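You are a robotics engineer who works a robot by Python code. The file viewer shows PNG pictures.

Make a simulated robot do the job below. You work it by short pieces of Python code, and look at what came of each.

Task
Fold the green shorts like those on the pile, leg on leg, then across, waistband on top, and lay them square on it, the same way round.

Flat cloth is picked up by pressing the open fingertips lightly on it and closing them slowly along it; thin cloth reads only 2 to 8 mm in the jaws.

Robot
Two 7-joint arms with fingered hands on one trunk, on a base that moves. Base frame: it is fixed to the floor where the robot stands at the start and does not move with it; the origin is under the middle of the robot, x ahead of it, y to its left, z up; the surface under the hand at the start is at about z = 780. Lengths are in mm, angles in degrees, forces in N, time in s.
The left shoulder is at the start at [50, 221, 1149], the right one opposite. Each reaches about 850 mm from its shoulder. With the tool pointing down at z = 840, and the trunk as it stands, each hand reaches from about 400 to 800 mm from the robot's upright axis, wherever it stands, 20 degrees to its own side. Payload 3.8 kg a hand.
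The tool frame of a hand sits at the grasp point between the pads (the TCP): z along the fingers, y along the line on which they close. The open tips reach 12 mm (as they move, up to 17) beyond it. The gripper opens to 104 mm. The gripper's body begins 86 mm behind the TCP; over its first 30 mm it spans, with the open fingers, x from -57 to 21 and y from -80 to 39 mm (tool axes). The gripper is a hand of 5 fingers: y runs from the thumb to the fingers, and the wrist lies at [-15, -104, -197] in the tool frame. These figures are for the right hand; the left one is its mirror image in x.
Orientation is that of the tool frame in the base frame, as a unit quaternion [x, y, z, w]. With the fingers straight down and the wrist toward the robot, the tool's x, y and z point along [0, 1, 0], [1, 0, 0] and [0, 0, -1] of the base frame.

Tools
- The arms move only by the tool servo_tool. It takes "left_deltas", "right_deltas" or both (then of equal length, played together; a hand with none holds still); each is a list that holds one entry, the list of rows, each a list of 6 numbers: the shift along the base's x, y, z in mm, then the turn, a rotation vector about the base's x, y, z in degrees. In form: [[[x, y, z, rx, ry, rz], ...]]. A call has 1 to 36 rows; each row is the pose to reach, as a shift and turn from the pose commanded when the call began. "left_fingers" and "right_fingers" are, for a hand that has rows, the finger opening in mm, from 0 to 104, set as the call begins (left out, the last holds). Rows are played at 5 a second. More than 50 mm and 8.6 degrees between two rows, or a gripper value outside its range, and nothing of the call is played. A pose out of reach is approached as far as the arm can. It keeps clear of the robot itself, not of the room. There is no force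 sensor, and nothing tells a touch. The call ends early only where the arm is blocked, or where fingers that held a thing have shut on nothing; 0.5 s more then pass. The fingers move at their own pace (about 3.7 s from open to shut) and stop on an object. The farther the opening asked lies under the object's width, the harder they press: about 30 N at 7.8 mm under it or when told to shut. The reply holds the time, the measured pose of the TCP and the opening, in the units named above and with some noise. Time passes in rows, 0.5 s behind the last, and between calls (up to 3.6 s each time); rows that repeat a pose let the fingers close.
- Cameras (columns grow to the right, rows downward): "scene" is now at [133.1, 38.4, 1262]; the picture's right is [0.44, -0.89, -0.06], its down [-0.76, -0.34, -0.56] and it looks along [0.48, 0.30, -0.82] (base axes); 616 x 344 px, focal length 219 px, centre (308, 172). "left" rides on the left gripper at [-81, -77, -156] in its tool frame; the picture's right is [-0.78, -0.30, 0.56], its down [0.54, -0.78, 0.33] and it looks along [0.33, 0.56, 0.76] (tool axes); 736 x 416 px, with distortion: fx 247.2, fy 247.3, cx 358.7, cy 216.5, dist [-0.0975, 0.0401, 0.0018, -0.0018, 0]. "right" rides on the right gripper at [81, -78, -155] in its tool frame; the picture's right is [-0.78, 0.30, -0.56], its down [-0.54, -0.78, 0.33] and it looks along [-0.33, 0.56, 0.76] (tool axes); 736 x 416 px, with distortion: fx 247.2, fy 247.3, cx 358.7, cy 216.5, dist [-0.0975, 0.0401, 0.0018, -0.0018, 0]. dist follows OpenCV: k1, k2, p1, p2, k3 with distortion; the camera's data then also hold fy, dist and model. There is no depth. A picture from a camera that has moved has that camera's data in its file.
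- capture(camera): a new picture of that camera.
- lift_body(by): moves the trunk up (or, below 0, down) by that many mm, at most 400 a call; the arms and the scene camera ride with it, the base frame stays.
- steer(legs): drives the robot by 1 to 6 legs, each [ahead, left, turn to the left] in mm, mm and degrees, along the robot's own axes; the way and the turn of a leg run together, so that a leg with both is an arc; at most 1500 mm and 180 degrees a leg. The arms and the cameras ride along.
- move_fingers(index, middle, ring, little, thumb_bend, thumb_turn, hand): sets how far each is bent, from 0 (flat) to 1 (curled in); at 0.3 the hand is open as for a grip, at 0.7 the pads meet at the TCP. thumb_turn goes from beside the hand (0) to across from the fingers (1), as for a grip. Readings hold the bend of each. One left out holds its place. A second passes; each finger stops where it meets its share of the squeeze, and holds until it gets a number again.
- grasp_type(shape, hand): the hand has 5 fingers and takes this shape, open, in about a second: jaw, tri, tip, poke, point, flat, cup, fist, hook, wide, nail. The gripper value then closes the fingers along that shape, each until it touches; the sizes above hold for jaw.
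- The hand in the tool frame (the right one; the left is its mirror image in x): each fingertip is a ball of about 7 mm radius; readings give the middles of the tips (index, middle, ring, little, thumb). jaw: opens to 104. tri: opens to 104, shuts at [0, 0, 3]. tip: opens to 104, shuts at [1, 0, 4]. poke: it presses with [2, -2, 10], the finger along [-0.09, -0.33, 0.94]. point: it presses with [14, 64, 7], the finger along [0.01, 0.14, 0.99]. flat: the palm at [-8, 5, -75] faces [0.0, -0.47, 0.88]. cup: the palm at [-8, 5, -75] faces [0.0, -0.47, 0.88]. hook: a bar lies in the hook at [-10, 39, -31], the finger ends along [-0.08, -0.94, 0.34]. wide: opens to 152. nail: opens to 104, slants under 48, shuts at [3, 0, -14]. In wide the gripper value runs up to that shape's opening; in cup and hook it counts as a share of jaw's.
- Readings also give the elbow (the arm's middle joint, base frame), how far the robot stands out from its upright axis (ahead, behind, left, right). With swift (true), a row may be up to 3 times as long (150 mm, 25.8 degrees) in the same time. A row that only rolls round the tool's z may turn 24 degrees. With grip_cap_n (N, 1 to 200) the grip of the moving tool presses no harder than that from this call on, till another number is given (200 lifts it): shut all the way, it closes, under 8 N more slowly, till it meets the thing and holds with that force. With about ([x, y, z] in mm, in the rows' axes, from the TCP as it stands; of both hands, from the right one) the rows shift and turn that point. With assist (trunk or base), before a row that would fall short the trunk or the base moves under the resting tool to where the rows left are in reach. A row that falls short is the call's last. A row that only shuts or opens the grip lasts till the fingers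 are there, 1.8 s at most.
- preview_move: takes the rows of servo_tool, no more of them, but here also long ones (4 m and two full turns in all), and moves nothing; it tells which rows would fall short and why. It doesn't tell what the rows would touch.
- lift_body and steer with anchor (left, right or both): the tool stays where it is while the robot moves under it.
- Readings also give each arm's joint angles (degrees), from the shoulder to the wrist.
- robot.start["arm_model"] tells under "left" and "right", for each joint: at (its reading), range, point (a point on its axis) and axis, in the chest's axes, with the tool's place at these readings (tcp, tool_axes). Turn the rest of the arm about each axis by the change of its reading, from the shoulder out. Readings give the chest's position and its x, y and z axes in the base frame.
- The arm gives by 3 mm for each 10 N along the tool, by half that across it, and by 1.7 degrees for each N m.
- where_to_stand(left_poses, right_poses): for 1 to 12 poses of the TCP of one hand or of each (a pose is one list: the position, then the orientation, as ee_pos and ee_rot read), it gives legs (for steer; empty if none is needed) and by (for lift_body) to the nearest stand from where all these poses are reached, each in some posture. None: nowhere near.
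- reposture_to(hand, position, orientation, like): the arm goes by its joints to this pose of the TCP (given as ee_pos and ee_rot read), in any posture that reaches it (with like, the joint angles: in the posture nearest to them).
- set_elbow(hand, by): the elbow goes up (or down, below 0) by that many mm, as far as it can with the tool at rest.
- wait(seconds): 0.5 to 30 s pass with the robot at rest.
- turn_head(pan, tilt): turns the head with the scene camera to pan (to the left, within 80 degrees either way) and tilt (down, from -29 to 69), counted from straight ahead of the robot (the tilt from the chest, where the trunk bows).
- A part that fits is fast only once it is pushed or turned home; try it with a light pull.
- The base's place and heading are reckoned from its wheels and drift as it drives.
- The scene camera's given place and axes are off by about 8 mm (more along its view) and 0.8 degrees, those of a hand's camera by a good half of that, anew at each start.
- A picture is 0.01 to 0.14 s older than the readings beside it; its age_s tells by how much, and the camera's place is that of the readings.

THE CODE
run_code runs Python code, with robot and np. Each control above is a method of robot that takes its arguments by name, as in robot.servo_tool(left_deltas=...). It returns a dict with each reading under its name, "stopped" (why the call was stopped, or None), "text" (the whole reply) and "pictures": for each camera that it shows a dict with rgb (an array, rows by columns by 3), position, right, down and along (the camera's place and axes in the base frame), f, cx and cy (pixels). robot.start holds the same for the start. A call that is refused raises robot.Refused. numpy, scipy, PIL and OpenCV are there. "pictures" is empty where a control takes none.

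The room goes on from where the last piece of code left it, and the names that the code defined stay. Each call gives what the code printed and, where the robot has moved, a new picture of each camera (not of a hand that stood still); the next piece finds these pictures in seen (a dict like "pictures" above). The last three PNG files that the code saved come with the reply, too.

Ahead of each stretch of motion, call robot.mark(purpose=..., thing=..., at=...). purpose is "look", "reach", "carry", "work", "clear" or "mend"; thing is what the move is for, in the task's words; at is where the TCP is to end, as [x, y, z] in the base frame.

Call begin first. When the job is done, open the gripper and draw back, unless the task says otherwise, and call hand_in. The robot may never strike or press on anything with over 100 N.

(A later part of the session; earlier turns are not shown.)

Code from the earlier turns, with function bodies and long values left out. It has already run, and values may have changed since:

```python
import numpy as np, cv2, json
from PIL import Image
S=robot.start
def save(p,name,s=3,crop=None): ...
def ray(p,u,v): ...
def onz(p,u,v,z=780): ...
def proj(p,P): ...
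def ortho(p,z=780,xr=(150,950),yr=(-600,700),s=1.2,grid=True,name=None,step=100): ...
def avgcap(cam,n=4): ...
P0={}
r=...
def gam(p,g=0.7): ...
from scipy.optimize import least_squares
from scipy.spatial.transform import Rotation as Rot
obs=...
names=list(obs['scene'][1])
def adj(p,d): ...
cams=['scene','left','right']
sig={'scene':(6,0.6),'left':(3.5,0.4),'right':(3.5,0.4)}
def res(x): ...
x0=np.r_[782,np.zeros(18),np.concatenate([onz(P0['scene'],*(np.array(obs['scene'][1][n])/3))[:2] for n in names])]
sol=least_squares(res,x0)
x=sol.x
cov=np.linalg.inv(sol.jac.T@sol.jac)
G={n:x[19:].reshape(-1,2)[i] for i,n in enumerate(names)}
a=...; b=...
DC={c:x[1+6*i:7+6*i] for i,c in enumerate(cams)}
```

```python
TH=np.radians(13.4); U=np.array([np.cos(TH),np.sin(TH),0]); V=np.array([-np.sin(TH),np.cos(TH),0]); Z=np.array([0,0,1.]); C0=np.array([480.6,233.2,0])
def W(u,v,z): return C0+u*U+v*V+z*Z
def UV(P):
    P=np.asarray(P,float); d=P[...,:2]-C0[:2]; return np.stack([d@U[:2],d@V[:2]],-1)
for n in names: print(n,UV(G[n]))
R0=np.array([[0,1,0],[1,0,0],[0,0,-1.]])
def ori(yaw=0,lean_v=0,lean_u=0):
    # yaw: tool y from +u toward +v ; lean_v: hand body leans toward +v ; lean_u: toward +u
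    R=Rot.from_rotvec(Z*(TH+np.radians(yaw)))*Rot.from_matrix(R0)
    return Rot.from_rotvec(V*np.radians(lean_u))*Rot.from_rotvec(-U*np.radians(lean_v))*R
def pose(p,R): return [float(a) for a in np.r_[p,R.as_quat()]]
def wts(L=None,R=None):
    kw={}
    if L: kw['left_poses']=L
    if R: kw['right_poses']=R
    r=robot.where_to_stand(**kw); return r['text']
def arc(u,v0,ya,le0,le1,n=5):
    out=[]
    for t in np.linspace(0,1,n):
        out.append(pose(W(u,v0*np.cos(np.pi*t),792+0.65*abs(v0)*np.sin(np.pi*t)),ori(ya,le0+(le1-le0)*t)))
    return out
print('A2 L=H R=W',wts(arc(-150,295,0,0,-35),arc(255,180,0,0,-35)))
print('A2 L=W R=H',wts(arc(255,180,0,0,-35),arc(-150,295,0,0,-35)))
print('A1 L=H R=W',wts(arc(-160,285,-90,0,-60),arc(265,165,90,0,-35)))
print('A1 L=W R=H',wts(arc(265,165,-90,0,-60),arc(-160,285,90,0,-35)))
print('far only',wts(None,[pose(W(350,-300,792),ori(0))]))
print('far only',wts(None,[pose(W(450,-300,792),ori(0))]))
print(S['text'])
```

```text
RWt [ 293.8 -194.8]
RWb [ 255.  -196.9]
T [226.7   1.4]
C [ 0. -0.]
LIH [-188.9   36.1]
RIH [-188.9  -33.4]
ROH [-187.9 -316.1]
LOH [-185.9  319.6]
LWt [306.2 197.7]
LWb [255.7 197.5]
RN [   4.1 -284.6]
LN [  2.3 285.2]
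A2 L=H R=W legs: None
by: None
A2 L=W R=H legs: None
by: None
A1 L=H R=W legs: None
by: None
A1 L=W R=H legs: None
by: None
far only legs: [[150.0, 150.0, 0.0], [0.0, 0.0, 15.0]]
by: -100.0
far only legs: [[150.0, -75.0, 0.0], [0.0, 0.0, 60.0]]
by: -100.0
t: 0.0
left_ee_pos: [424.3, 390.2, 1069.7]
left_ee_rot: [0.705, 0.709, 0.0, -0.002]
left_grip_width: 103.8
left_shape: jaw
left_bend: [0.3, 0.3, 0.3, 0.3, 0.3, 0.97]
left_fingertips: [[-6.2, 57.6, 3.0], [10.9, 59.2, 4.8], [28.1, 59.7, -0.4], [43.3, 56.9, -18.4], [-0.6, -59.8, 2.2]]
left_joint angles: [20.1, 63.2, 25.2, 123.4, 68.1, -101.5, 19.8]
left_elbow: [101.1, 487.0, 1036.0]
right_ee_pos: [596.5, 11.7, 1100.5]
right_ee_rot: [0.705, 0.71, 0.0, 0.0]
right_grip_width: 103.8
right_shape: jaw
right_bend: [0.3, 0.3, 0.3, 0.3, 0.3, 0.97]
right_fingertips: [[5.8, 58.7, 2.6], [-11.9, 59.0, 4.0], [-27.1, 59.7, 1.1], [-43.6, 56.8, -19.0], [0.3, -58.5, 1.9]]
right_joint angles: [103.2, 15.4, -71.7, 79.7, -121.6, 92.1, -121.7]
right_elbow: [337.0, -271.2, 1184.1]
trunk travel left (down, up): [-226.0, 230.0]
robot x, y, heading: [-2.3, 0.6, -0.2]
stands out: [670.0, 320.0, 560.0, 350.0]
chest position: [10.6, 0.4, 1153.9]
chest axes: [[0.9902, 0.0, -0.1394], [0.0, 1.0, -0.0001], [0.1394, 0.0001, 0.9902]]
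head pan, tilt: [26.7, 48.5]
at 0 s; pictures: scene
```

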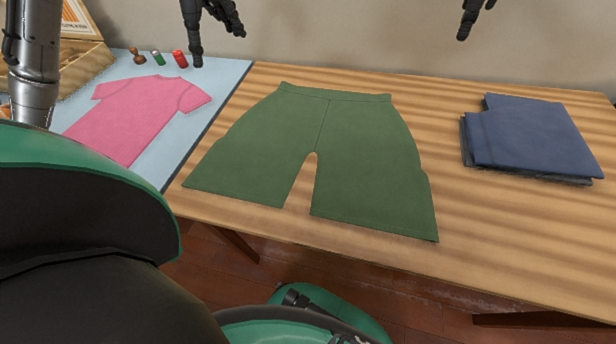

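```python
AM=S['arm_model']
def fk(side,q,full=False):
    m=AM[side]; R=np.eye(3); t=np.zeros(3); pts=[]; axs=[]
    for i in range(7):
        a=np.array(m['axis'][i]);a=a/np.linalg.norm(a); p=np.array(m['point'][i])
        pts.append(R@p+t); axs.append(R@a)
        Ri=Rot.from_rotvec(a*np.radians(q[i]-m['at'][i])).as_matrix()
        t=R@(p-Ri@p)+t; R=R@Ri
    P=R@np.array(m['tcp'])+t; T=R@np.array(m['tool_axes']).T
    return (P,T,np.array(pts),np.array(axs)) if full else (P,T)
for s in ['left','right']:
    P,T,pts,axs=fk(s,AM[s]['at'],True)
    Ch=np.array(S['chest axes']).T; cp=np.array(S['chest position'])
    print(s,Ch@P+cp,[ (Ch@p+cp).round() for p in pts], np.linalg.norm(pts[3]-pts[1]),np.linalg.norm(pts[5]-pts[3]), T.T@(pts[5]-P), T.T@axs[6])
def cur(r,side): return np.array(r[side+'_ee_pos']),Rot.from_quat(r[side+'_ee_rot'])
def delta(p0,R0_,p,R): return [float(a) for a in np.r_[p-p0,np.degrees((R*R0_.inv()).as_rotvec())]]
p0,Rr=cur(S,'right')
for u in [150,200,255,300,350]:
    r=robot.preview_move(right_deltas=[[delta(p0,Rr,W(u,-300,792),ori(0))]]); print(u,r['text'])
```

```text
left [ 424.   390.4 1070.3] [array([  50.,  152., 1149.]), array([  50.,  221., 1149.]), array([  58.,  300., 1110.]), array([ 101.,  488., 1036.]), array([ 182.,  478., 1109.]), array([ 320.,  404., 1268.]), array([ 353.,  405., 1224.])] 293.5199141455312 329.2943667905663 [  15.  -104.5 -197.2] [ 0.  -0.6 -0.8]
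right [ 596.3   11.8 1100.9] [array([  50., -152., 1149.]), array([  50., -221., 1149.]), array([ 134., -244., 1156.]), array([ 337., -271., 1184.]), array([ 405., -194., 1221.]), array([ 492.,   -4., 1298.]), array([ 525.,   -4., 1254.])] 293.53633505922227 329.31167607602373 [ -15.  -104.4 -197.3] [0.  0.6 0.8]
150 every row is in reach
right fingertips at the last pose, as now bent (base frame): [[751.0, -5.0, 789.0], [756.0, -21.0, 788.0], [760.0, -38.0, 792.0], [761.0, -53.0, 811.0], [639.0, -38.0, 790.0]]
200 right hand would fall short: row 1 (row 1: the arm is stretched; short by 27.0 mm and 1.0 degrees; the last pose is in reach with the trunk moved by -150.0 mm; with assist the robot looks for a place from which the rows are in reach)
right fingertips at the last pose, as now bent (base frame): [[800.0, 7.0, 789.0], [805.0, -9.0, 788.0], [808.0, -26.0, 792.0], [810.0, -41.0, 811.0], [687.0, -26.0, 790.0]]
255 right hand would fall short: row 1 (row 1: the arm is stretched; short by 107.0 mm and 4.0 degrees; the last pose is in reach with the trunk moved by -150.0 mm; with assist the robot looks for a place from which the rows are in reach)
right fingertips at the last pose, as now bent (base frame): [[853.0, 20.0, 789.0], [858.0, 3.0, 788.0], [862.0, -13.0, 792.0], [864.0, -28.0, 811.0], [741.0, -13.0, 790.0]]
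300 right hand would fall short: row 1 (row 1: the arm is stretched; short by 163.0 mm and 6.0 degrees; no clear posture reaches the last pose from here; it does with the base 100.0 mm ahead and 0.0 to the left and the trunk moved by -150.0; with assist the robot looks for a place from which the rows are in reach)
right fingertips at the last pose, as now bent (base frame): [[897.0, 30.0, 789.0], [902.0, 14.0, 788.0], [906.0, -3.0, 792.0], [907.0, -18.0, 811.0], [785.0, -3.0, 790.0]]
350 right hand would fall short: row 1 (row 1: the arm is stretched; short by 219.0 mm and 7.0 degrees; no clear posture reaches the last pose from here; it does with the base 200.0 mm ahead and 0.0 to the left and the trunk moved by -150.0; with assist the robot looks for a place from which the rows are in reach)
right fingertips at the last pose, as now bent (base frame): [[946.0, 42.0, 789.0], [950.0, 25.0, 788.0], [954.0, 9.0, 792.0], [956.0, -6.0, 811.0], [833.0, 9.0, 790.0]]
at 0 s; pictures: scene
```

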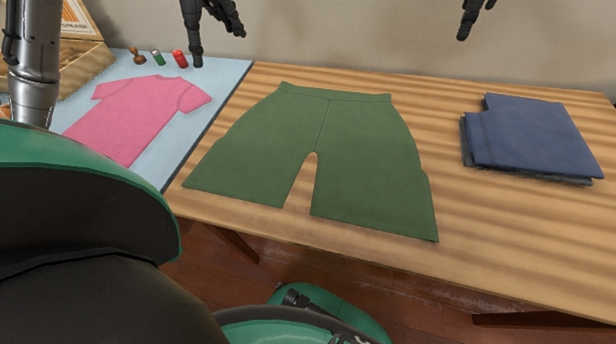

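```python
import time
def probe(P,R=Rot.from_matrix(R0)):
    r=robot.preview_move(right_deltas=[[delta(p0,Rr,np.array(P,float),R)]]); return r['text'].split('\n')[0]
t0=time.time()
for x in [740,760,780,800,820,840,860,880,900]:
    t=probe([x,-206,792]); print(x,t[t.find('degrees')+8:][:130] if 'short' in t else t)
print(time.time()-t0)
for x in [400,350,300,250]:
    t=probe([x,0,792]); print(x,t[:300])
```

```text
740 every row is in reach
760 every row is in reach
780  the last pose is in reach with the trunk moved by -150.0 mm; with assist the robot looks for a place from which the rows are in r
800  the last pose is in reach with the trunk moved by -200.0 mm; with assist the robot looks for a place from which the rows are in r
820  the last pose is in reach with the trunk moved by -150.0 mm; with assist the robot looks for a place from which the rows are in r
840  the last pose is in reach with the trunk moved by -150.0 mm; with assist the robot looks for a place from which the rows are in r
860  the last pose is in reach with the trunk moved by -200.0 mm; with assist the robot looks for a place from which the rows are in r
880  no clear posture reaches the last pose from here; it does with the base 100.0 mm ahead and 0.0 to the left and the trunk moved by
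900  no clear posture reaches the last pose from here; it does with the base 200.0 mm ahead and 0.0 to the left; with assist the robot
1.8643174171447754
400 every row is in reach
350 every row is in reach
300 every row is in reach
250 right hand would fall short: row 1 (row 1: the arm would meet the robot's body; short by 7.0 mm and 0.0 degrees; the last pose is in reach with the trunk moved by 50.0 mm; with assist the robot looks for a place from which the rows are in reach)
at 0 s; pictures: scene
```

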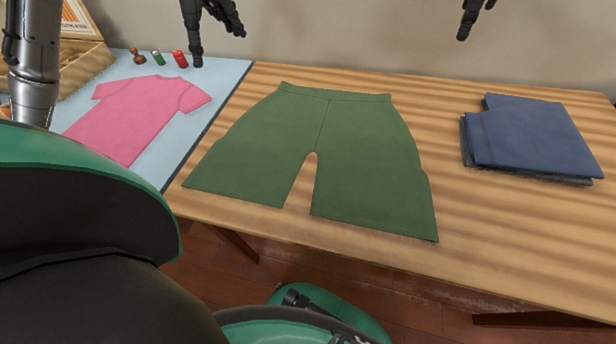

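```python
def orthoT(p,z=780,ur=(-400,500),vr=(-950,500),s=1.1,name=None,step=100,grid=True):
    us=np.arange(ur[1],ur[0],-1/s); vs=np.arange(vr[1],vr[0],-1/s)
    A,B=np.meshgrid(us,vs,indexing='ij')
    P=C0+A[...,None]*U+B[...,None]*V+z*Z
    uv=np.nan_to_num(proj(p,P),nan=-10).astype(np.float32)
    im=np.ascontiguousarray(cv2.remap(p['rgb'],uv[...,0],uv[...,1],cv2.INTER_CUBIC))
    if grid:
        ov=im.copy()
        for x in range(int(np.ceil(ur[0]/step)*step),ur[1],step):
            r=int((ur[1]-x)*s); cv2.line(ov,(0,r),(im.shape[1],r),(255,255,255),1)
            for I in (im,ov): cv2.putText(I,str(x),(2,r-2),0,0.5,(255,255,0),1)
        for y in range(int(np.ceil(vr[0]/step)*step),vr[1],step):
            c=int((vr[1]-y)*s); cv2.line(ov,(c,0),(c,im.shape[0]),(255,255,255),1)
            for I in (im,ov): cv2.putText(I,str(y),(c+2,14),0,0.5,(255,255,0),1)
        im=cv2.addWeighted(im,0.7,ov,0.3,0)
    if name: Image.fromarray(im).save(name)
    return im
sc=adj(P0['scene'],DC['scene'])
orthoT(sc,z=779,ur=(-550,500),name='a.png')
orthoT(gam(sc,0.5),z=0,ur=(-800,200),vr=(-1100,700),s=0.9,name='b.png')
orthoT(adj(P0['right'],DC['right']),z=779,ur=(-550,500),vr=(-1300,200),s=0.9,name='c.png')
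```

```text
at 0 s; pictures: a.png, b.png, c.png
```

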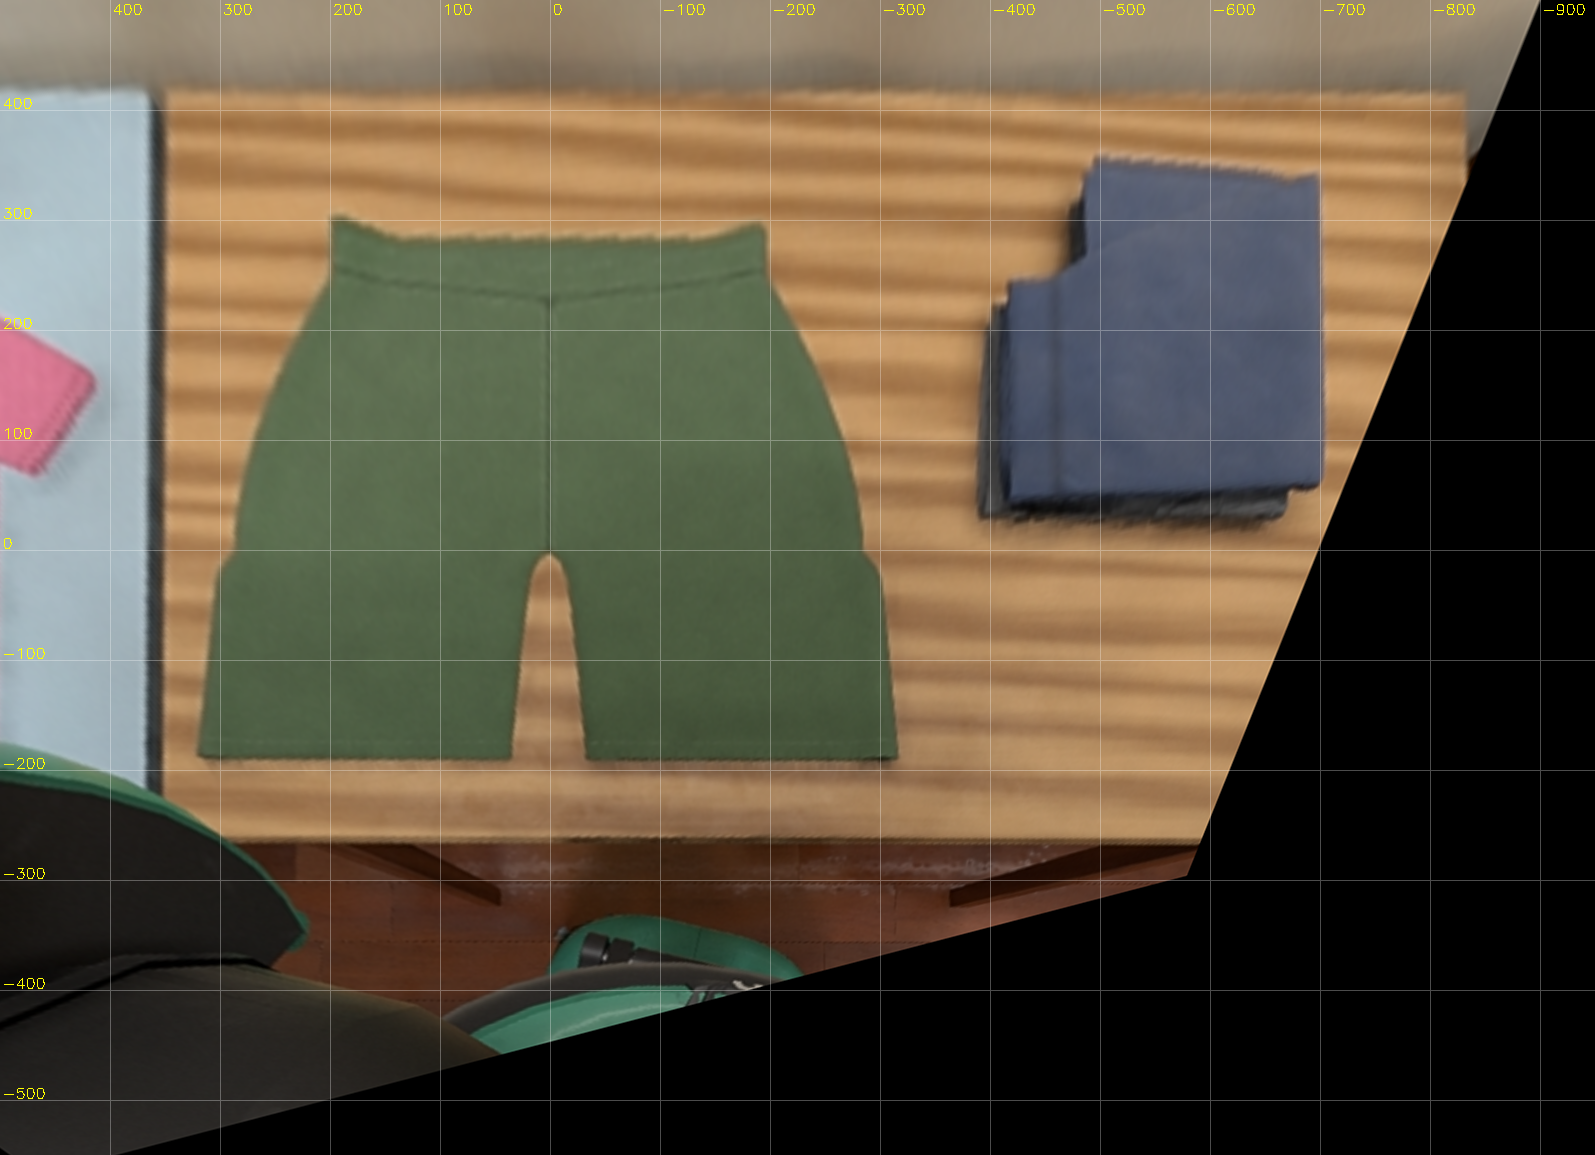

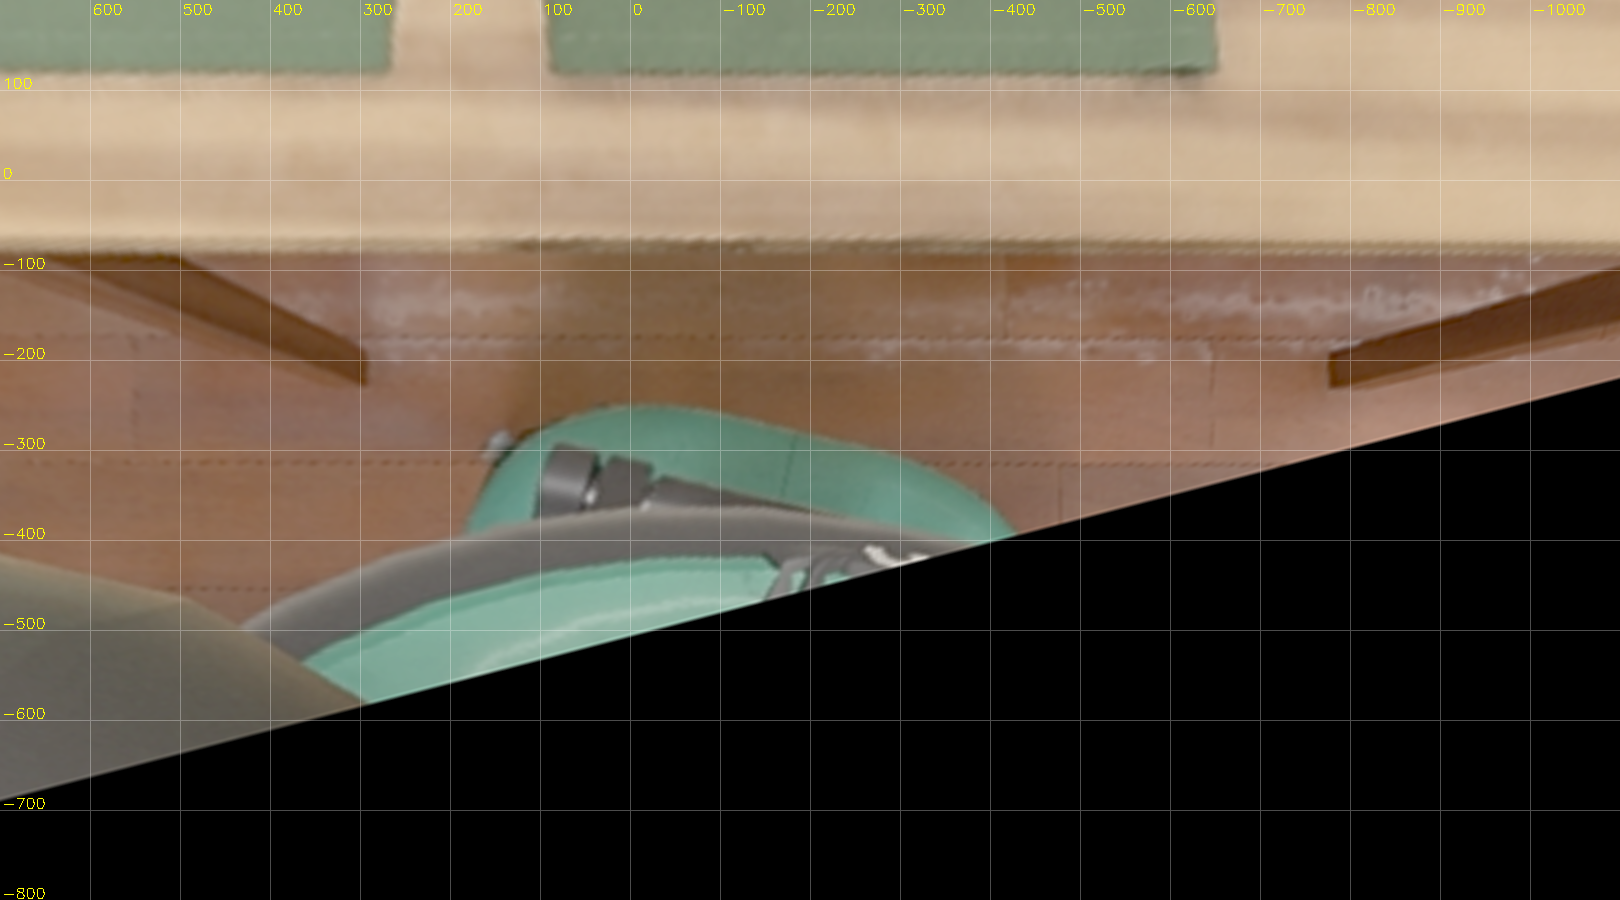

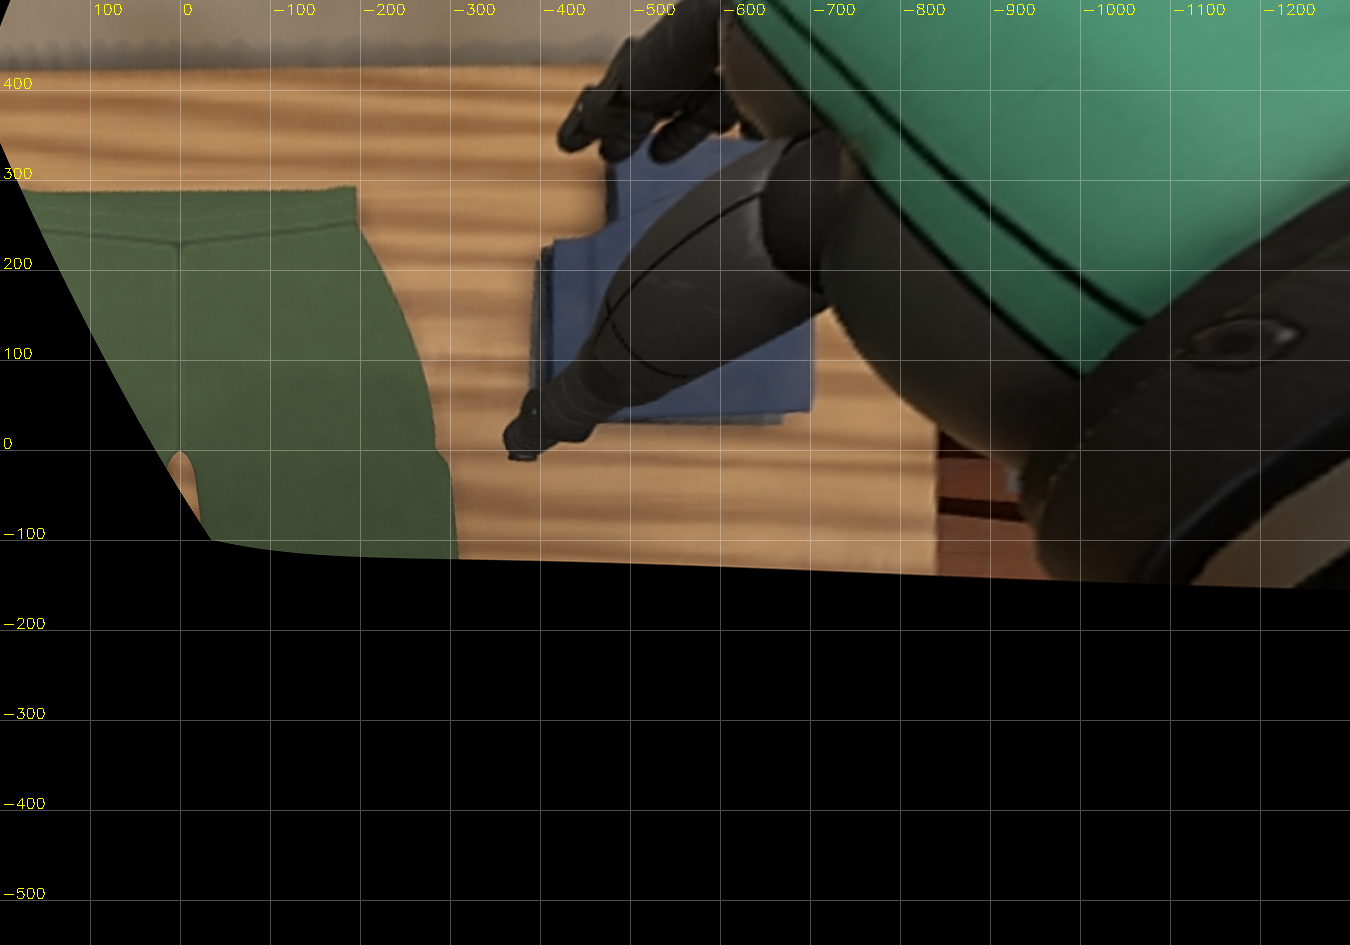

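```python
def rod(a,t):
    K=np.array([[0,-a[2],a[1]],[a[2],0,-a[0]],[-a[1],a[0],0]]); return np.eye(3)+np.sin(t)*K+(1-np.cos(t))*K@K
MM={s:dict(ax=np.array(AM[s]['axis'])/np.linalg.norm(AM[s]['axis'],axis=1)[:,None],pt=np.array(AM[s]['point']),at=np.array(AM[s]['at']),rg=np.array(AM[s]['range']),tcp=np.array(AM[s]['tcp']),T=Rot.from_matrix(np.array(AM[s]['tool_axes']).T).as_matrix()) for s in AM}
def fk2(s,q):
    m=MM[s];R=np.eye(3);t=np.zeros(3);pts=[];axs=[]
    for i in range(7):
        p=m['pt'][i];a=m['ax'][i];pts.append(R@p+t);axs.append(R@a)
        Ri=rod(a,np.radians(q[i]-m['at'][i]));t=R@(p-Ri@p)+t;R=R@Ri
    return R@m['tcp']+t,R@m['T'],np.array(pts),np.array(axs)
def ik(s,P,T,q,it=40,null=0.0):
    m=MM[s];q=np.array(q,float);lo=m['rg'][:,0]+3;hi=m['rg'][:,1]-3
    for k in range(it):
        p,t,pts,axs=fk2(s,q)
        e=np.r_[P-p,200*Rot.from_matrix(T@t.T).as_rotvec()]
        if np.linalg.norm(e)<0.5 and k>2: break
        J=np.vstack([np.cross(axs,p-pts).T,200*axs.T])
        n=np.linalg.norm(e); ee=e*min(1,80/n)
        w=np.ones(7)
        for _ in range(2):
            Jw=J*w; dq=np.degrees(w*(Jw.T@np.linalg.solve(Jw@Jw.T+100*np.eye(6),ee)))
            bad=((q+dq<lo)&(q<=lo+.01))|((q+dq>hi)&(q>=hi-.01))
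            if not bad.any(): break
            w[bad]=0
        q=np.clip(q+dq,lo,hi)
    p,t,pts,axs=fk2(s,q)
    return q,np.linalg.norm(np.r_[P-p,200*Rot.from_matrix(T@t.T).as_rotvec()]),pts
def chest(u0,v0,hd,L):
    pit=np.radians(8-L*0.085); Rz=Rot.from_rotvec(Z*(TH+np.radians(hd))).as_matrix()
    return W(u0,v0,0)+Rz@np.array([10.6-0.53*L,0,1154+L]),Rz@Rot.from_rotvec([0,pit,0]).as_matrix()
rng=np.random.default_rng(0)
def sols(s,P,R,ch,n=14):
    cp,Ch=ch;out=[]
    for i in range(n):
        q0=MM[s]['at'] if i==0 else rng.uniform(MM[s]['rg'][:,0]*.7,MM[s]['rg'][:,1]*.7)
        q,e,pts=ik(s,Ch.T@(P-cp),Ch.T@R.as_matrix(),q0,60)
        if e<2: out.append((q,Ch@pts[3]+cp))
    return out
def show(tag,s,P,R,ch):
    o=sols(s,P,R,ch); print(tag,s,len(o))
    for q,el in sorted(o,key=lambda a:-a[1][2])[:4]: print('    ',q.round(),'elbow',UV(el).round(),el[2].round())
ch=chest(-490,-100,-15,-150)
show('B2 pick','left',W(12,-45,792),ori(-180),ch)
show('B2 pick','right',W(12,-245,792),ori(0),ch)
ch=chest(-450,-490,12,-150)
for v,z,le in [(-450,1060,0),(-560,960,-15),(-655,830,-30)]:
    show(f'B2 lay {v}','left',W(85,v,z),ori(-90,le),ch)
    show(f'B2 lay {v}','right',W(285,v,z),ori(90,le),ch)
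```

```text
B2 pick left 9
     [-31. 144.  40.  99. -31.  86.  49.] elbow [-67. 177.] 1124.0
     [-35. 141.  45.  99. -34.  88.  52.] elbow [-64. 189.] 1108.0
     [-63. 131.  82.  99. -53. 102.  67.] elbow [-53. 222.] 1009.0
     [ 104.   49.  -82.   99.  121. -108. -109.] elbow [-53. 222.] 970.0
B2 pick right 7
     [100.  37. -80. 124.  50. -85.  70.] elbow [-225. -559.] 949.0
     [  95.   36.  -75.  124. -132.   88. -112.] elbow [-227. -554.] 928.0
     [ 79.  31. -61. 124.  39. -97.  58.] elbow [-233. -530.] 864.0
     [  59.   16.  -42.  124.   20. -107.   39.] elbow [-253. -455.] 778.0
B2 lay -450 left 6
     [126.  11. -64.  67. 118. -93. -34.] elbow [-107. -159.] 1081.0
     [123.   9. -58.  67. 112. -96. -33.] elbow [-100. -167.] 1066.0
     [ 115.    3.  -43.   67.   97. -105.  -31.] elbow [ -86. -192.] 1033.0
     [114.   2. -42.  67. -84. 105. 149.] elbow [ -86. -194.] 1031.0
B2 lay -450 right 0
B2 lay -560 left 5
     [136.  -8. -91.  58. -54.  81. 146.] elbow [-105. -260.] 1112.0
     [117. -13. -60.  58. -89.  98. 151.] elbow [ -83. -277.] 1034.0
     [ 113.  -15.  -53.   58.   83. -102.  -29.] elbow [ -82. -288.] 1016.0
     [ 108.  -19.  -44.   58.   71. -108.  -30.] elbow [ -84. -305.] 997.0
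B2 lay -560 right 12
     [144.   1. 144.  45.  80.  97.  77.] elbow [ -23. -649.] 1130.0
     [-43. 144.  59.  45. -15.  80. 104.] elbow [ -20. -779.] 1086.0
     [ 136.   36. -120.   45.  -16.   80.  104.] elbow [ -20. -779.] 1085.0
     [-46. 143.  65.  45. 160. -80. -75.] elbow [ -19. -781.] 1079.0
B2 lay -655 left 0
B2 lay -655 right 8
     [-52. 142.  22.  40.  32.  87.  70.] elbow [ -14. -798.] 1035.0
     [ 125.   42. -143.   40. -161.  -85. -106.] elbow [ -19. -811.] 1024.0
     [101.  48. -77.  40. -31.  87.  90.] elbow [ -29. -830.] 961.0
     [ 89.  44. -44.  40. -57.  93.  96.] elbow [ -28. -817.] 928.0
at 0 s; pictures: none, as the robot has not moved
```

```python
def margin(s,P,R,ch):
    cp,Ch=ch; w=P+R.apply([15 if s=='left' else -15,-104.4,-197.2]); sh=cp+Ch@MM[s]['pt'][1]
    return 618-np.linalg.norm(w-sh)
def basegap(u0,v0,hd):
    g=1e9
    for lu,lv in [(-211,-796),(-209,311),(370,-796)]:
        d=np.array([lu-u0,lv-v0]);c,s_=np.cos(np.radians(hd)),np.sin(np.radians(hd)); a=abs(d@[c,s_]);b=abs(d@[-s_,c])
        q=np.array([a-(250-110),b-(275-110)]); g=min(g,np.linalg.norm(np.maximum(q,0))+min(q.max(),0)-110-25)
    return g
def tabgap(u0,v0):
    q=np.array([max(-262-u0,0),max(-838-v0,0)]); return np.linalg.norm(q)
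def search(T,us,vs,hs,Ls=(-100,-150,-200),tg=190,n=4):
    out=[]
    for u0 in us:
        for v0 in vs:
            if tabgap(u0,v0)<tg: continue
            for hd in hs:
                if basegap(u0,v0,hd)<25: continue
                for L in Ls:
                    ch=chest(u0,v0,hd,L); out.append((round(min(margin(s,P,R,ch) for s,P,R in T)),u0,v0,hd,L))
    return sorted(out,reverse=True)[:n]
path=[(-470,1030,0),(-570,950,0),(-660,820,0)]
TA=[('left',W(280,v,z),ori(-90,10)) for v,z,_ in path]+[('right',W(85,v,z),ori(-90,10)) for v,z,_ in path]
print('A',search(TA,range(-560,-440,20),range(-900,-200,30),range(-40,11,5)))
TB=[('left',W(85,v,z),ori(90,-25)) for v,z,_ in path]+[('right',W(280,v,z),ori(90,-25)) for v,z,_ in path]
print('B front',search(TB,range(-560,-440,20),range(-900,-200,30),range(0,51,5)))
print('B corner',search(TB,range(-560,-200,30),range(-1200,-800,30),range(20,81,10)))
print('B end',search(TB,range(-200,60,30),range(-1200,-1000,30),range(50,91,10)))
```

```text
A [(-1, -460, -420, -15, -200), (-3, -460, -300, -30, -200), (-3, -460, -330, -25, -200), (-4, -460, -390, -20, -200)]
B front [(-48, -460, -510, 0, -200), (-60, -480, -510, 0, -200), (-64, -460, -510, 0, -150), (-64, -520, -900, 40, -200)]
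B corner [(55, -230, -1110, 70, -150), (54, -230, -1110, 70, -200), (50, -230, -1110, 70, -100), (40, -230, -1140, 70, -150)]
B end [(227, 40, -1080, 80, -150), (226, 40, -1080, 80, -100), (218, 40, -1080, 80, -200), (204, 40, -1110, 80, -150)]
at 0 s; pictures: none, as the robot has not moved
```

```python
robot.mark(purpose='look',thing='the pile and the floor at the right end of the table',at=[596.5,11.7,1100.5])
r=robot.turn_head(pan=-42,tilt=42)
print(r['text'])
PH,_=avgcap('scene',3)
print({a:b for a,b in PH.items() if a!='rgb'})
save(PH,'a.png',3)
orthoT(gam(PH,0.6),z=0,ur=(-1200,600),vr=(-2200,0),s=0.6,name='b.png',step=200)
orthoT(gam(PH,0.8),z=800,ur=(-50,420),vr=(-850,-300),s=2.2,name='c.png',step=50)
```

```text
t: 1.8
left_ee_pos: [424.3, 390.2, 1069.7]
left_ee_rot: [0.705, 0.709, 0.0, -0.002]
left_grip_width: 103.8
left_shape: jaw
left_bend: [0.3, 0.3, 0.3, 0.3, 0.3, 0.97]
left_fingertips: [[-6.2, 57.6, 3.0], [10.9, 59.2, 4.8], [28.1, 59.7, -0.4], [43.3, 56.9, -18.4], [-0.6, -59.8, 2.2]]
left_joint angles: [20.1, 63.2, 25.2, 123.4, 68.1, -101.5, 19.8]
left_elbow: [101.1, 487.0, 1036.0]
right_ee_pos: [596.5, 11.7, 1100.5]
right_ee_rot: [0.705, 0.71, 0.0, 0.0]
right_grip_width: 103.8
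right_shape: jaw
right_bend: [0.3, 0.3, 0.3, 0.3, 0.3, 0.97]
right_fingertips: [[5.8, 58.7, 2.6], [-11.9, 59.0, 4.0], [-27.1, 59.7, 1.1], [-43.6, 56.8, -19.0], [0.3, -58.5, 1.9]]
right_joint angles: [103.2, 15.4, -71.7, 79.7, -121.6, 92.1, -121.7]
right_elbow: [337.0, -271.2, 1184.1]
trunk travel left (down, up): [-226.0, 230.0]
robot x, y, heading: [-2.3, 0.6, -0.2]
stands out: [670.0, 320.0, 560.0, 350.0]
chest position: [10.6, 0.4, 1153.9]
chest axes: [[0.9902, 0.0, -0.1393], [0.0, 1.0, -0.0001], [0.1393, 0.0001, 0.9902]]
head pan, tilt: [-42.0, 41.9]
{'position': array([ 126.3,  -61.1, 1273.3]), 'right': array([-0.7, -0.7,  0.1]), 'down': array([-0.6,  0.4, -0.7]), 'along': array([ 0.5, -0.5, -0.7]), 'f': 218.6, 'cx': 308.0, 'cy': 172.0, 'age_s': 0.043}
at 2 s; pictures: scene, a.png, b.png, c.png
```

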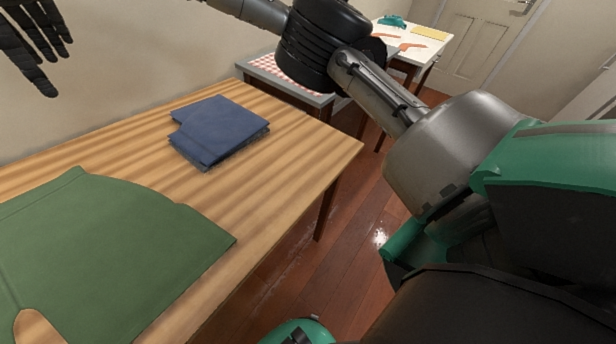

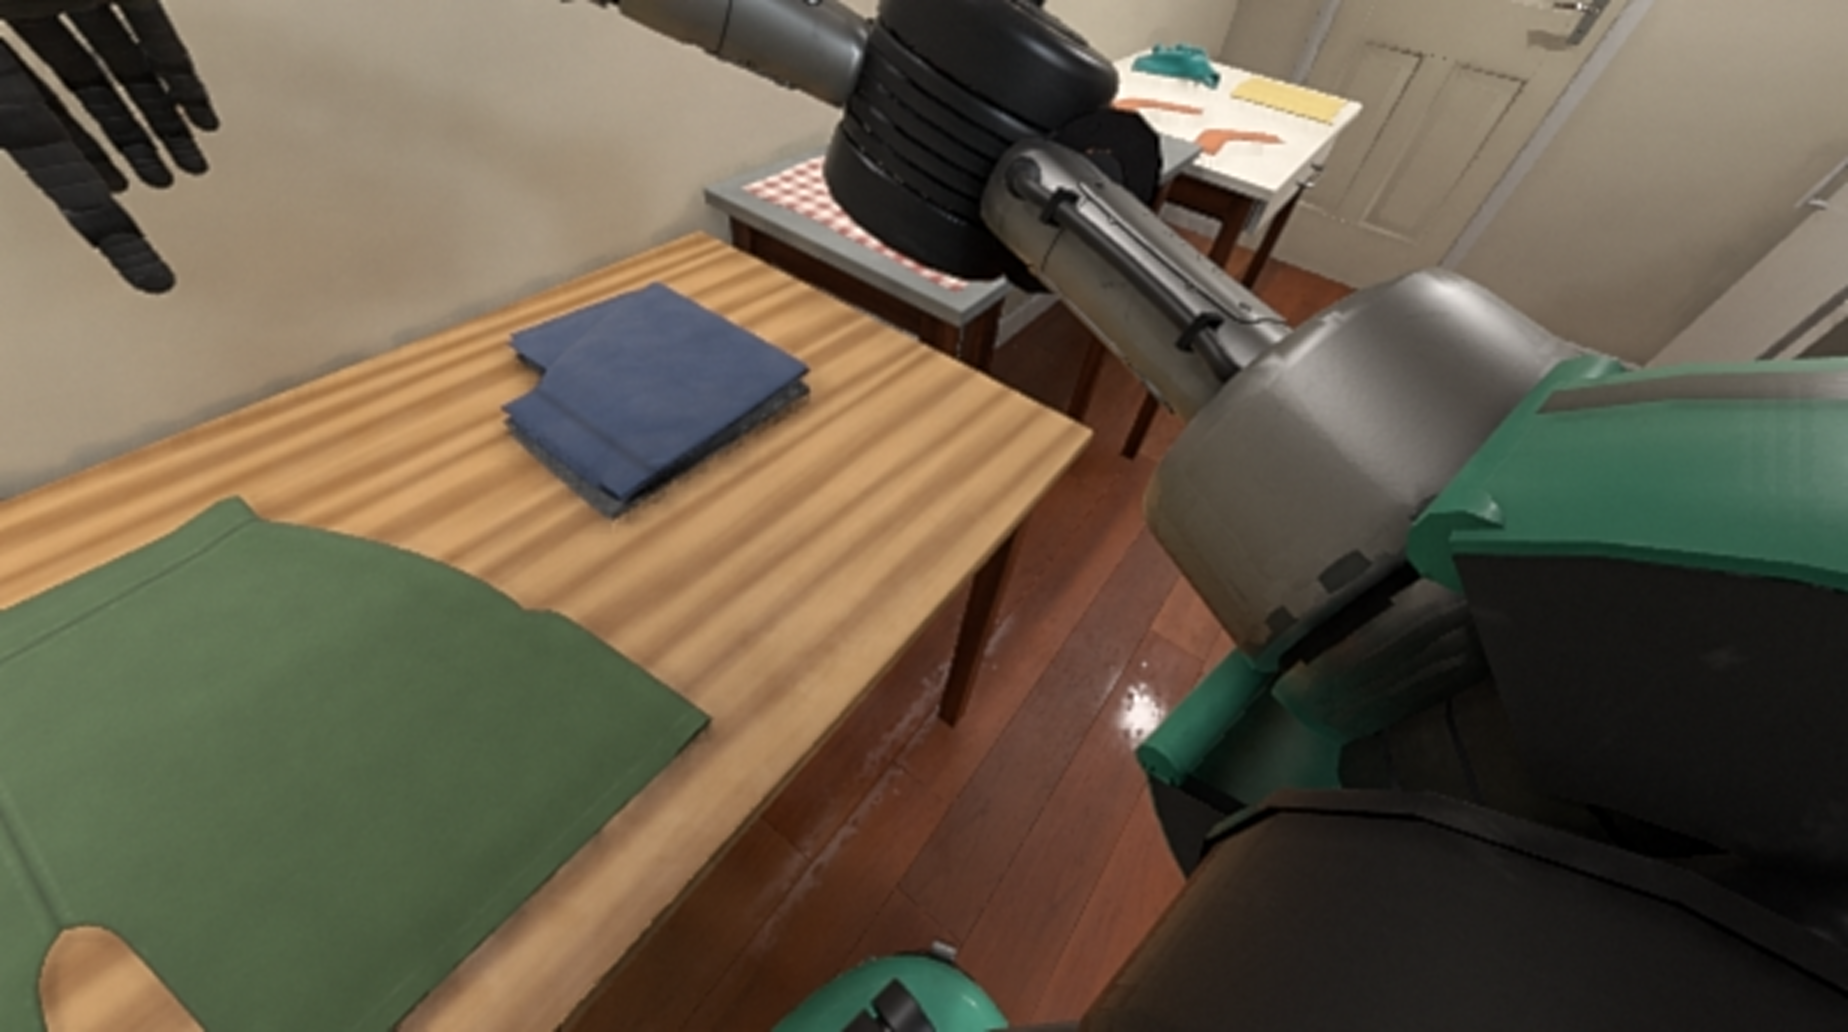

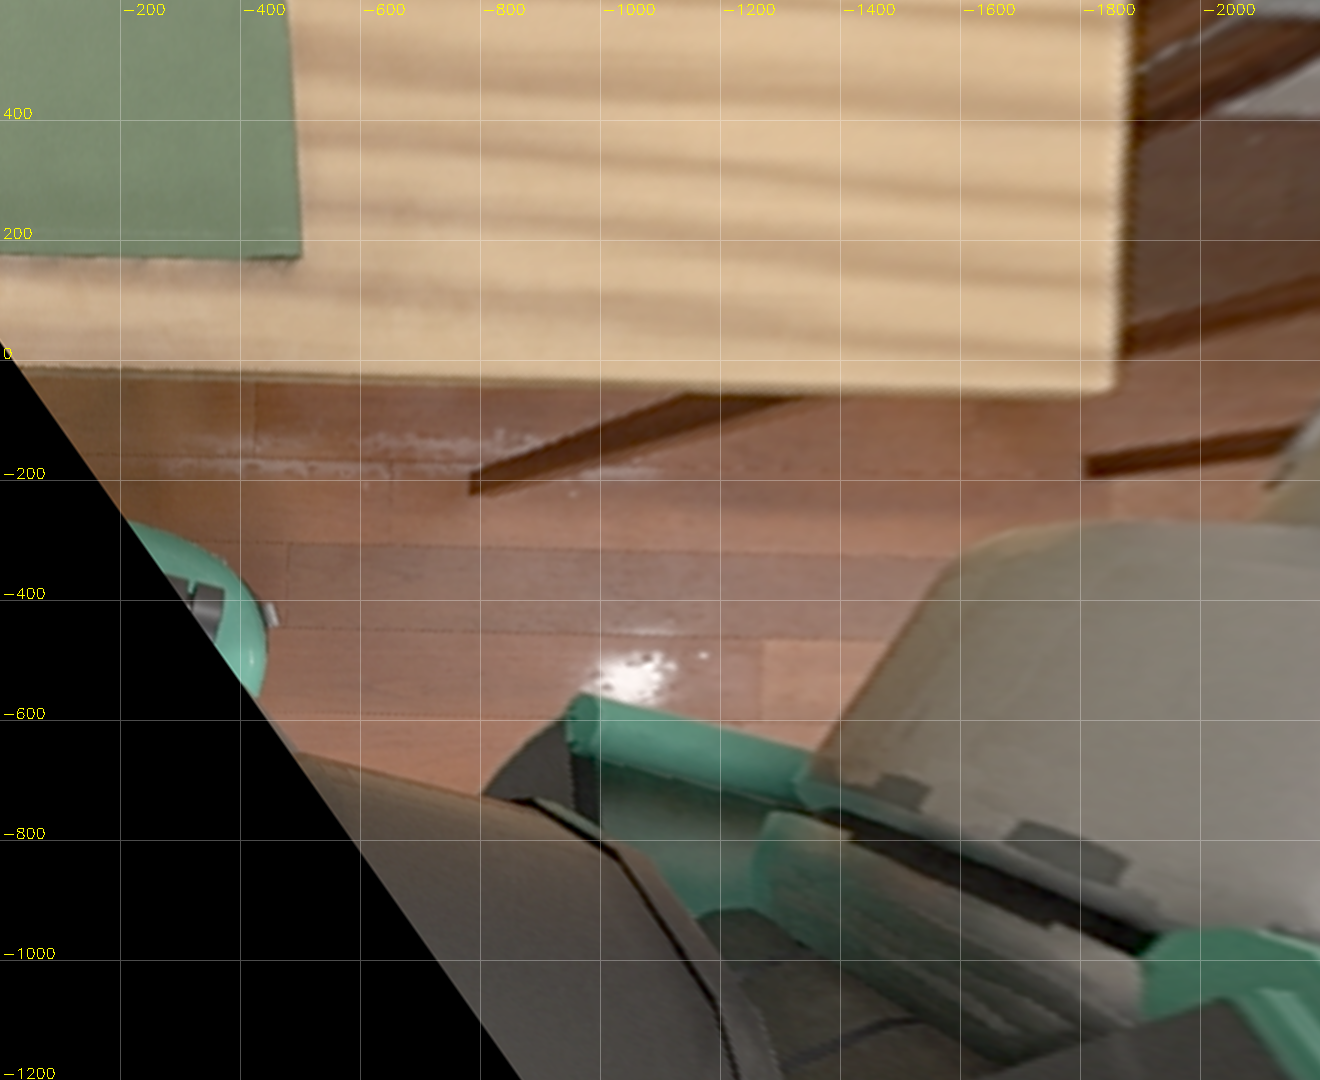

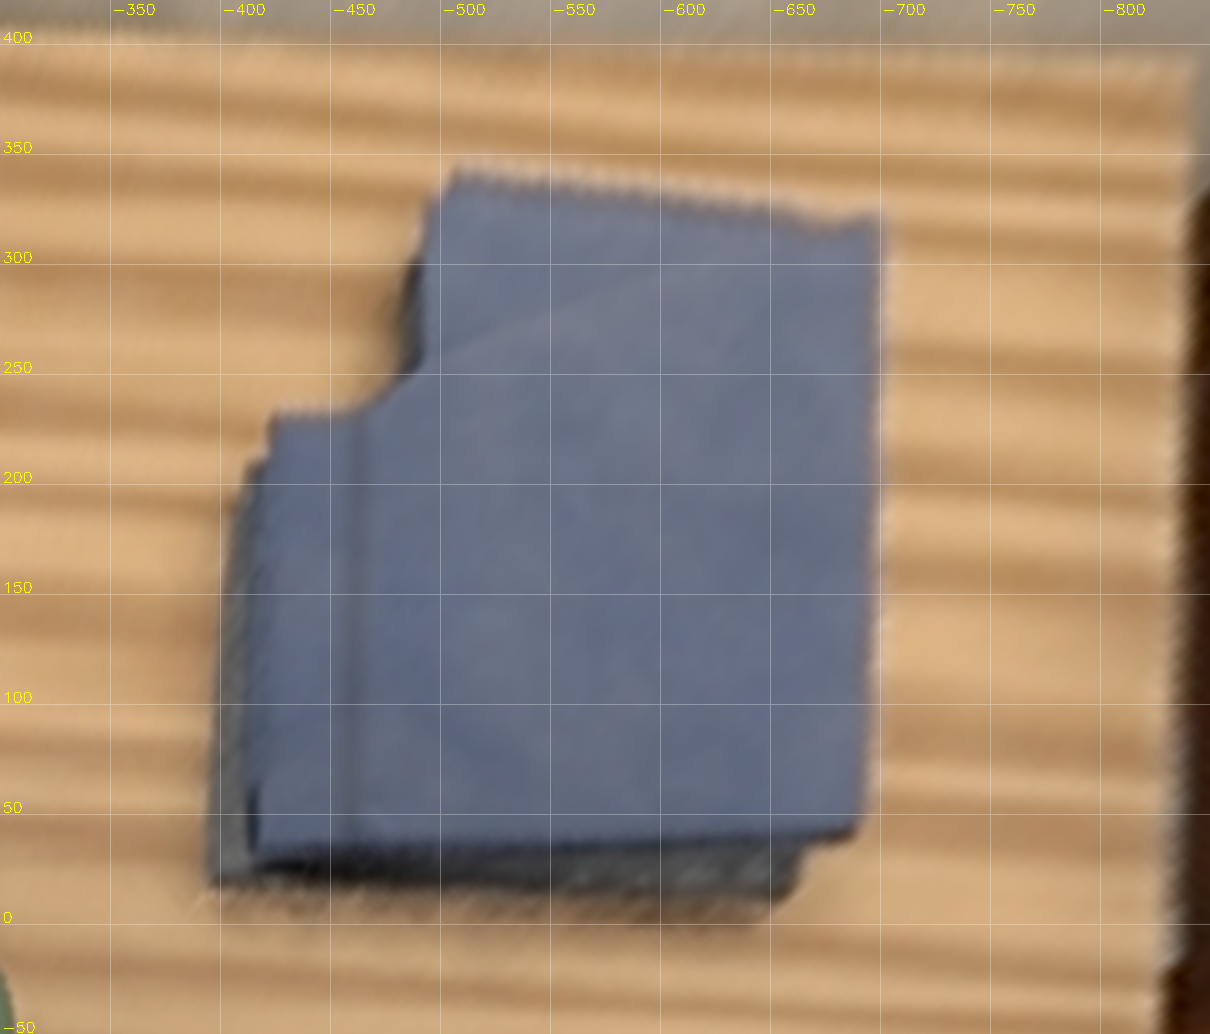

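```python
robot.mark(purpose='reach',thing='the green shorts',at=[596.5,11.7,950])
r=robot.lift_body(by=-150)
print(r['text'])
r=robot.turn_head(pan=12,tilt=32)
```

```text
t: 4.2
left_ee_pos: [423.0, 390.2, 921.6]
left_ee_rot: [0.705, 0.709, 0.001, 0.0]
left_grip_width: 103.8
left_shape: jaw
left_bend: [0.3, 0.3, 0.3, 0.3, 0.3, 0.97]
left_fingertips: [[-6.2, 57.6, 3.0], [10.9, 59.2, 4.8], [28.1, 59.7, -0.4], [43.3, 56.9, -18.4], [-0.6, -59.8, 2.2]]
left_joint angles: [28.0, 60.7, 41.7, 130.9, 74.9, -111.6, 20.6]
left_elbow: [149.9, 485.0, 848.9]
right_ee_pos: [595.0, 11.9, 953.1]
right_ee_rot: [0.704, 0.71, 0.003, 0.002]
right_grip_width: 103.8
right_shape: jaw
right_bend: [0.3, 0.3, 0.3, 0.3, 0.3, 0.97]
right_fingertips: [[5.8, 58.7, 2.6], [-11.9, 59.0, 4.0], [-27.1, 59.7, 1.1], [-43.6, 56.8, -19.0], [0.3, -58.5, 1.9]]
right_joint angles: [124.2, 20.7, -75.2, 93.0, -112.7, 96.1, -112.3]
right_elbow: [388.1, -297.1, 1039.9]
trunk travel left (down, up): [-76.0, 380.0]
robot x, y, heading: [-2.4, 0.6, -0.2]
stands out: [670.0, 320.0, 560.0, 370.0]
chest position: [75.3, 0.1, 985.5]
chest axes: [[0.9308, 0.0, -0.3656], [0.0, 1.0, 0.0], [0.3656, 0.0, 0.9308]]
head pan, tilt: [-42.0, 41.9]
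at 6 s; pictures: scene, right, left
```

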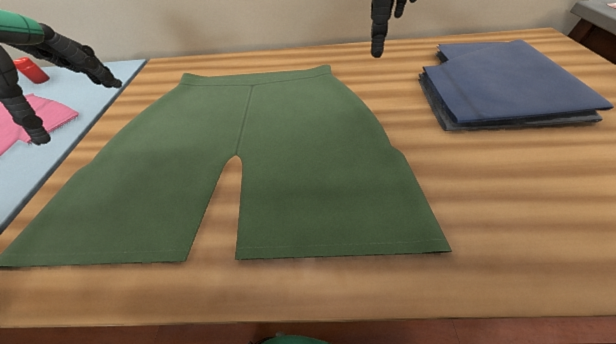

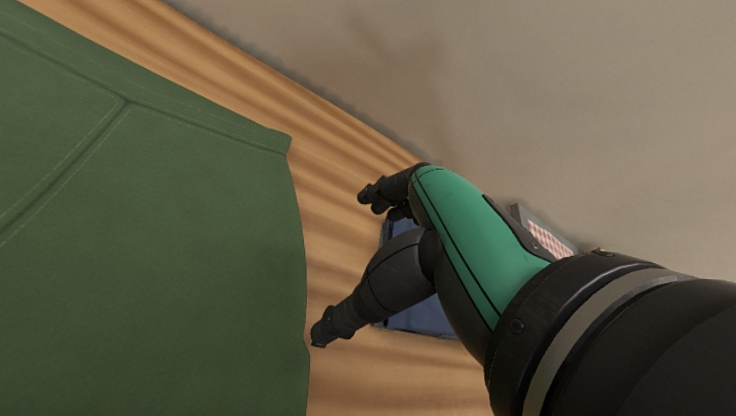

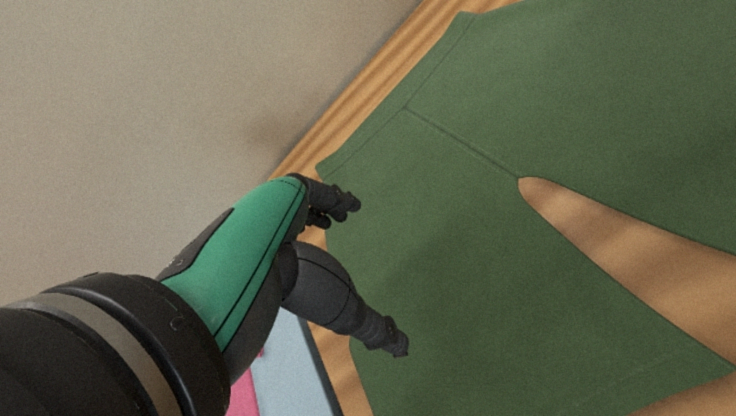

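```python
P1={}
for c in ['scene','left','right']: P1[c],_=avgcap(c,4)
for c in P1: print(c,P1[c]['position'])
save(P1['scene'],'s1.png',3); save(P1['left'],'l1.png',2.4); save(P1['right'],'r1.png',2.4)
```

```text
scene [ 249.4   20.6 1079.1]
left [ 347.5  307.8 1075.2]
right [ 518.7   92.5 1105.2]
at 6 s; pictures: s1.png, l1.png, r1.png
```

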